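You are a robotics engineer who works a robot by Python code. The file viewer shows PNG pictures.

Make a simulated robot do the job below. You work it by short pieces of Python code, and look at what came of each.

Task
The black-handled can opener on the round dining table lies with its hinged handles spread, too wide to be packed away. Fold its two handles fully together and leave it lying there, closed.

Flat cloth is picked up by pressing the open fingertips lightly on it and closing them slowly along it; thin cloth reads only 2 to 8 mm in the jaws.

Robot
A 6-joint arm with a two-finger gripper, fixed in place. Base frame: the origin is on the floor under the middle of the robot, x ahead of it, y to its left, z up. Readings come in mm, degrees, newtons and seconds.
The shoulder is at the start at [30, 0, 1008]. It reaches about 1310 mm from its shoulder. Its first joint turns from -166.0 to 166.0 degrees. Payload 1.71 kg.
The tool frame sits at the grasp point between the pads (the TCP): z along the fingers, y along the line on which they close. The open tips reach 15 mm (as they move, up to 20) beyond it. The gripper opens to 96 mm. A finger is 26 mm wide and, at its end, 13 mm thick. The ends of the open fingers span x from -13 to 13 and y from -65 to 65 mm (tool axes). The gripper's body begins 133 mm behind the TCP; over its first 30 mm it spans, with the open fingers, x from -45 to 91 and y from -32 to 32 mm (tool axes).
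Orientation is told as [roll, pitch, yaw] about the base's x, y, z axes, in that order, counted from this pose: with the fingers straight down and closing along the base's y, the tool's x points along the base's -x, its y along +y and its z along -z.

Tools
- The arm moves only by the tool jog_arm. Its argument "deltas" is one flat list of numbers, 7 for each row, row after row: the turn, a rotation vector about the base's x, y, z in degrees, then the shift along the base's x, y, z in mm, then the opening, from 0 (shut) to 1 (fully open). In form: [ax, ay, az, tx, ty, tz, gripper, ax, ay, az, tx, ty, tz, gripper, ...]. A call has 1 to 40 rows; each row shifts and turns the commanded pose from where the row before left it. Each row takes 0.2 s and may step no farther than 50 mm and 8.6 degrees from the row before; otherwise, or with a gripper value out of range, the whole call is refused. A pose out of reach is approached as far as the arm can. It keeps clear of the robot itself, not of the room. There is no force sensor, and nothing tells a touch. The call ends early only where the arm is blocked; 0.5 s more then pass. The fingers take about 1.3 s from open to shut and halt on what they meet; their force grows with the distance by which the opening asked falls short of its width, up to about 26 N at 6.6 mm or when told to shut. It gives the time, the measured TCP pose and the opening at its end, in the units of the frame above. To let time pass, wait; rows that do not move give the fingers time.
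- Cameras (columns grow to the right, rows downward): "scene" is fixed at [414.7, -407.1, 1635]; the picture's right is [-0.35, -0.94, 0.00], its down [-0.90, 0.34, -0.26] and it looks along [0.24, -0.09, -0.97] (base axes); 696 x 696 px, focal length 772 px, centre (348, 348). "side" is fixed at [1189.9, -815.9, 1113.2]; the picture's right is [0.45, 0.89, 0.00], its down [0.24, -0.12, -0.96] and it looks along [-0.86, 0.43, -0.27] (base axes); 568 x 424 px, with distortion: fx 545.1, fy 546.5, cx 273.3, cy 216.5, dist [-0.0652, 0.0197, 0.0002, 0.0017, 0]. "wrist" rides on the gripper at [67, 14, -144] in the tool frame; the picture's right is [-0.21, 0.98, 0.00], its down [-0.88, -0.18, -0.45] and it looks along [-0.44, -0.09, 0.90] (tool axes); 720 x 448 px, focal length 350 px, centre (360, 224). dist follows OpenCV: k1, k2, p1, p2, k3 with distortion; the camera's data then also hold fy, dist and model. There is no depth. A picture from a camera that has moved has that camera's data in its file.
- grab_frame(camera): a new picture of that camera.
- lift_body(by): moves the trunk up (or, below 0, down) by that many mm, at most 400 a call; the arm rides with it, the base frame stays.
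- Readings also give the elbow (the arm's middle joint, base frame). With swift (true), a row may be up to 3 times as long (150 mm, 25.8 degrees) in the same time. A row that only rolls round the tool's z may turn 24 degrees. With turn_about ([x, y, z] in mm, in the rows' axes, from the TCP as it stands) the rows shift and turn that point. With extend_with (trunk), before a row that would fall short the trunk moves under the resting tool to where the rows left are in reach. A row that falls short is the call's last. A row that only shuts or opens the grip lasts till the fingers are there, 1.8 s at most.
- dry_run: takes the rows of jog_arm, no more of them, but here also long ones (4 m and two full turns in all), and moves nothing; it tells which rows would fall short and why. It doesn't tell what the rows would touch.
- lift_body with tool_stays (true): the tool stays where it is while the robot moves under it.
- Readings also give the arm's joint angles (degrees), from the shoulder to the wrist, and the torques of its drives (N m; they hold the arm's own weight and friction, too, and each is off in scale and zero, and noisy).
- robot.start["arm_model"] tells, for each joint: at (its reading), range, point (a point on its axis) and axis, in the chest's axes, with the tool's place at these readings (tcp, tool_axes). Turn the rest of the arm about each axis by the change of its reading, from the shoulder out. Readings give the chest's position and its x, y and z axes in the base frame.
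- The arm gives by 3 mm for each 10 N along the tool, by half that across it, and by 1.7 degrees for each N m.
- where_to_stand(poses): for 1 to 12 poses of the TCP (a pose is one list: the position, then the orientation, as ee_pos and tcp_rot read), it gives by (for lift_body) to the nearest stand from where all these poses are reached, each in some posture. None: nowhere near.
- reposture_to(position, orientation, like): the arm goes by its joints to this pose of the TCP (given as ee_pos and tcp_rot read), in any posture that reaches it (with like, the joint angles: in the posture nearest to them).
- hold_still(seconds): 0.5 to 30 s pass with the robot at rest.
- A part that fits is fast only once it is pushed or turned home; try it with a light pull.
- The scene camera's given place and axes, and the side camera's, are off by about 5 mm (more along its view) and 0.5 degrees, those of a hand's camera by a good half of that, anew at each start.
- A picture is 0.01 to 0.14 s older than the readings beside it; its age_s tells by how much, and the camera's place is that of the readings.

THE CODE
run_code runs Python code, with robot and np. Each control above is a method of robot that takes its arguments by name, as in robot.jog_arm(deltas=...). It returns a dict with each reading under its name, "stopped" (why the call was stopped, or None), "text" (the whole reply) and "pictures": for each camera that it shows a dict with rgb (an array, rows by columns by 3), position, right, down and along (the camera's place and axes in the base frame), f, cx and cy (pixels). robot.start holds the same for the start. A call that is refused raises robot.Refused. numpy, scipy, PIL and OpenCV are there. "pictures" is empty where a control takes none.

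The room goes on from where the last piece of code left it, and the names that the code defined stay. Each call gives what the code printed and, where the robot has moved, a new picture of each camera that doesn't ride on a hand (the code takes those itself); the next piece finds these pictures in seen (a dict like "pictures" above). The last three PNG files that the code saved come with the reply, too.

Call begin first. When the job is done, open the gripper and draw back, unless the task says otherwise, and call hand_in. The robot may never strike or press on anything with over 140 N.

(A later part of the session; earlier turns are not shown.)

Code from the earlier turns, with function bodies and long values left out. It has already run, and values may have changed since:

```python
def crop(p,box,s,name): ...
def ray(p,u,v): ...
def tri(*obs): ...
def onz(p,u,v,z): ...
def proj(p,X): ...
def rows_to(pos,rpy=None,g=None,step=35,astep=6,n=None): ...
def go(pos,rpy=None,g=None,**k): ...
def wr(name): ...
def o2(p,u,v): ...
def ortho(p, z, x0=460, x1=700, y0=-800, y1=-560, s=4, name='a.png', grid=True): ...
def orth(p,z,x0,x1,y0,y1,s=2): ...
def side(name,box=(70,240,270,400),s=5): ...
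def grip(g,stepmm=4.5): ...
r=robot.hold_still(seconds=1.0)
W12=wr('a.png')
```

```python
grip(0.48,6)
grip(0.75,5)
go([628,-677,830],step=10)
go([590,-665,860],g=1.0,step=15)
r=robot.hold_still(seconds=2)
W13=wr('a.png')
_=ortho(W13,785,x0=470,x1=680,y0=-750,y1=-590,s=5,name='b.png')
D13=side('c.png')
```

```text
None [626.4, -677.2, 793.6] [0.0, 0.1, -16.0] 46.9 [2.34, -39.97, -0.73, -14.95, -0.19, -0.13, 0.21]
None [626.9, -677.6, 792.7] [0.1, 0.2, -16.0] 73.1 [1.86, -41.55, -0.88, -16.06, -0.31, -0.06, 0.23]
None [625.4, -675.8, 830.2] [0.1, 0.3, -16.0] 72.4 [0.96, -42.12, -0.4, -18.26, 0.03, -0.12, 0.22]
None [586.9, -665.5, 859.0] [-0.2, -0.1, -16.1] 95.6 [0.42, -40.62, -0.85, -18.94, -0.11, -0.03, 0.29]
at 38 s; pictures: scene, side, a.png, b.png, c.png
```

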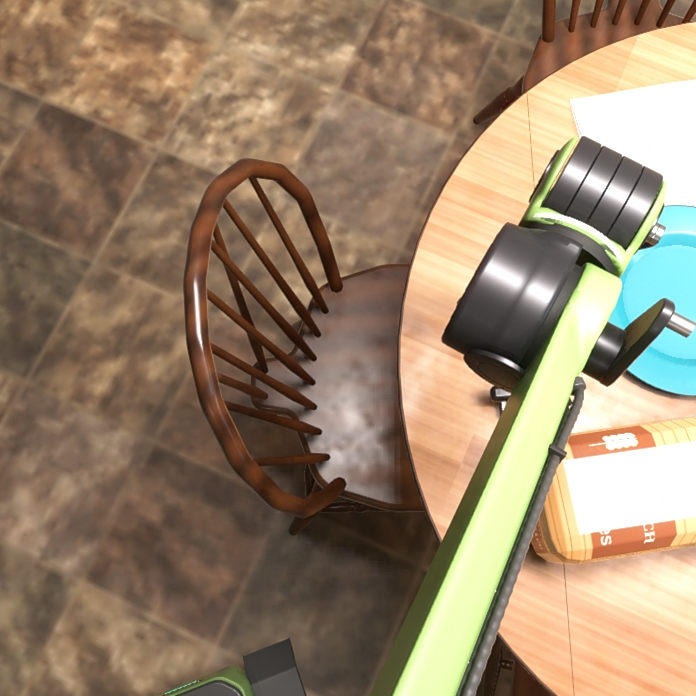

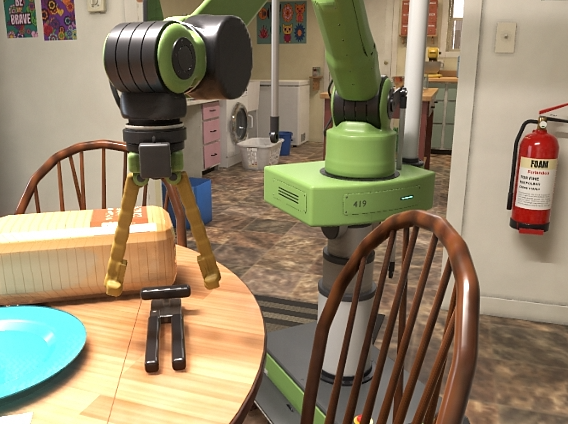

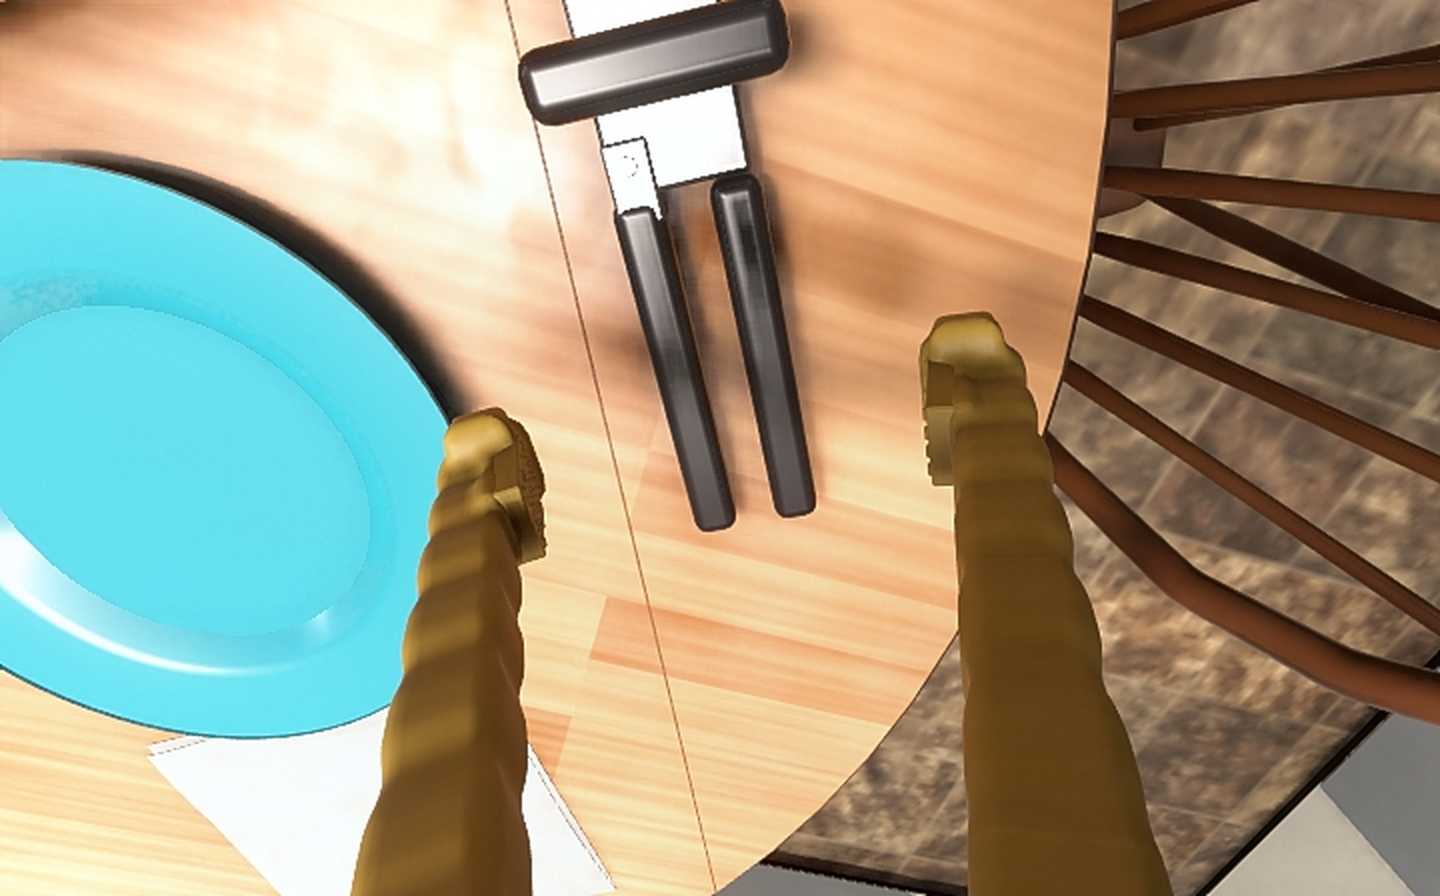

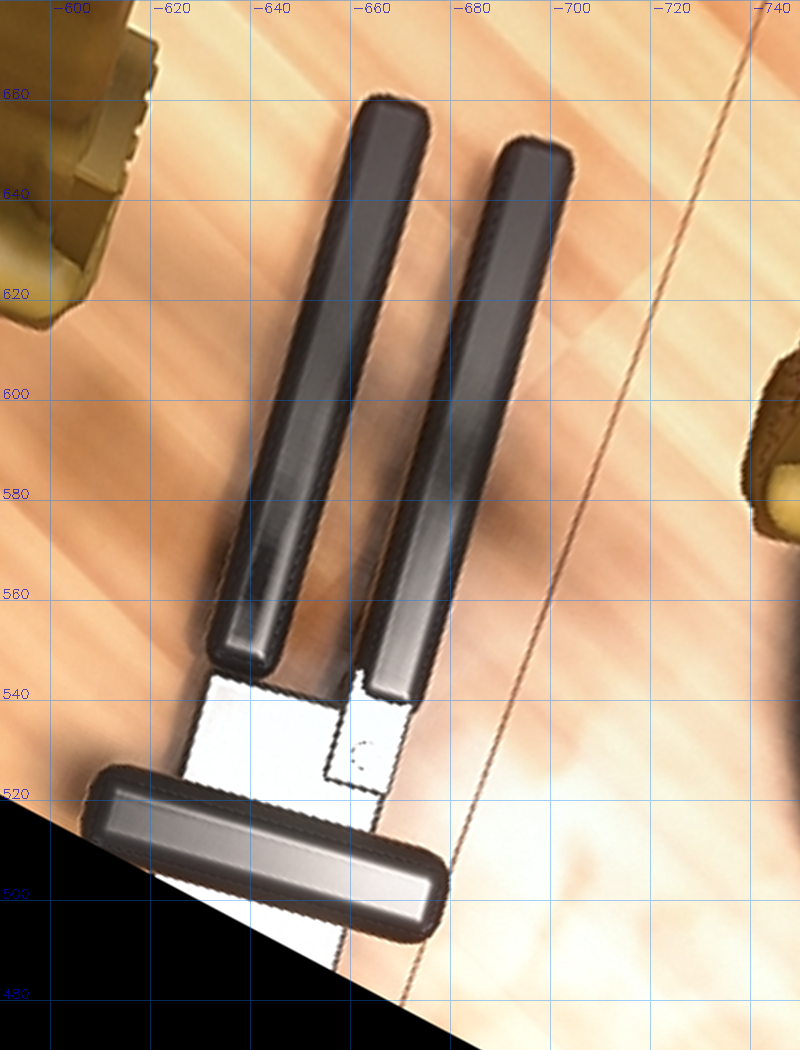

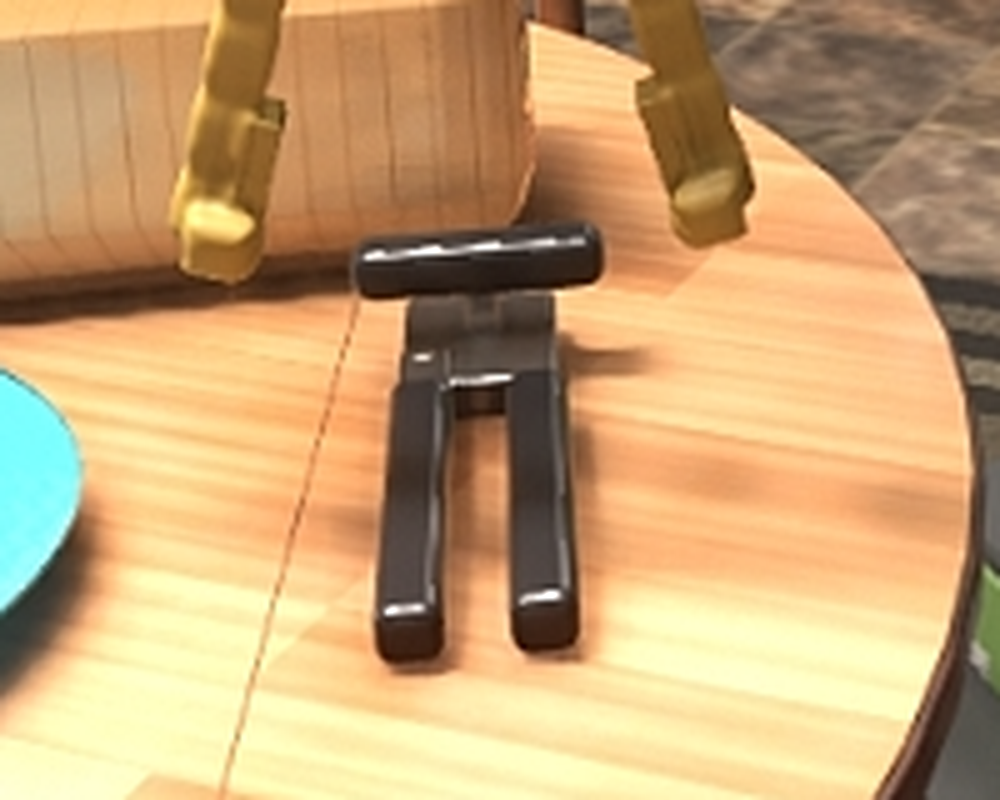

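```python
go([590,-665,1055])
go([575,-240,1055],[0,0,0])
robot.hold_still(seconds=3)
p=robot.grab_frame(camera='scene')['pictures']['scene']
crop(p,(420,240,620,450),5,'a.png')
```

```text
None [590.6, -670.3, 1059.8] [-0.1, 0.0, -16.1] 95.6 [1.16, -39.08, -0.69, -20.82, 0.01, -0.14, 0.2]
None [575.2, -241.4, 1056.5] [-0.1, -0.1, -0.1] 95.6 [0.34, -20.98, -0.68, -19.63, -0.07, -0.06, 0.17]
at 46 s; pictures: scene, side, a.png
```

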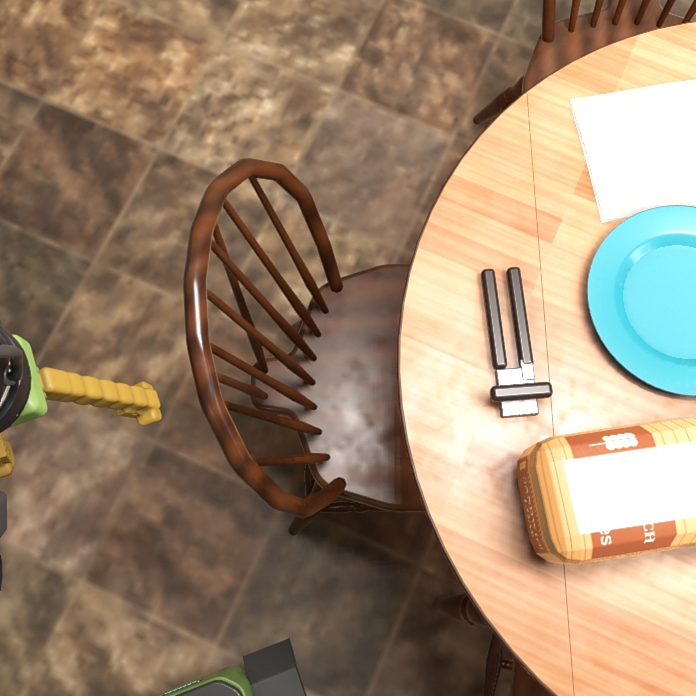

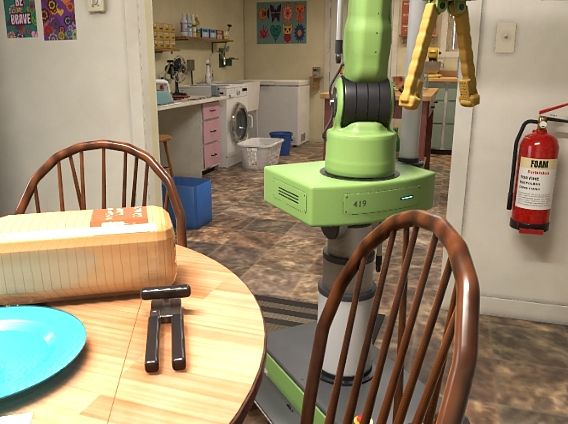

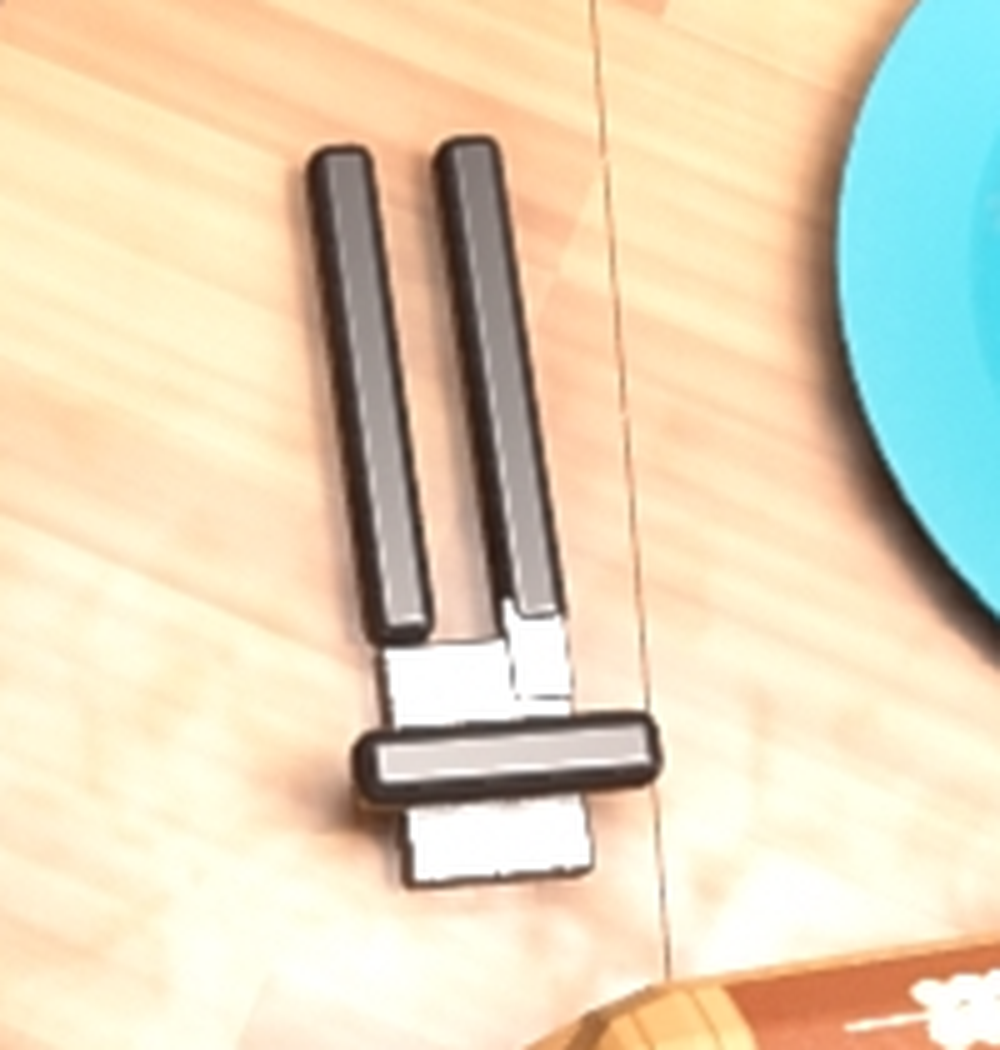

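Request:
hand_in()

```text
Handed in.
```

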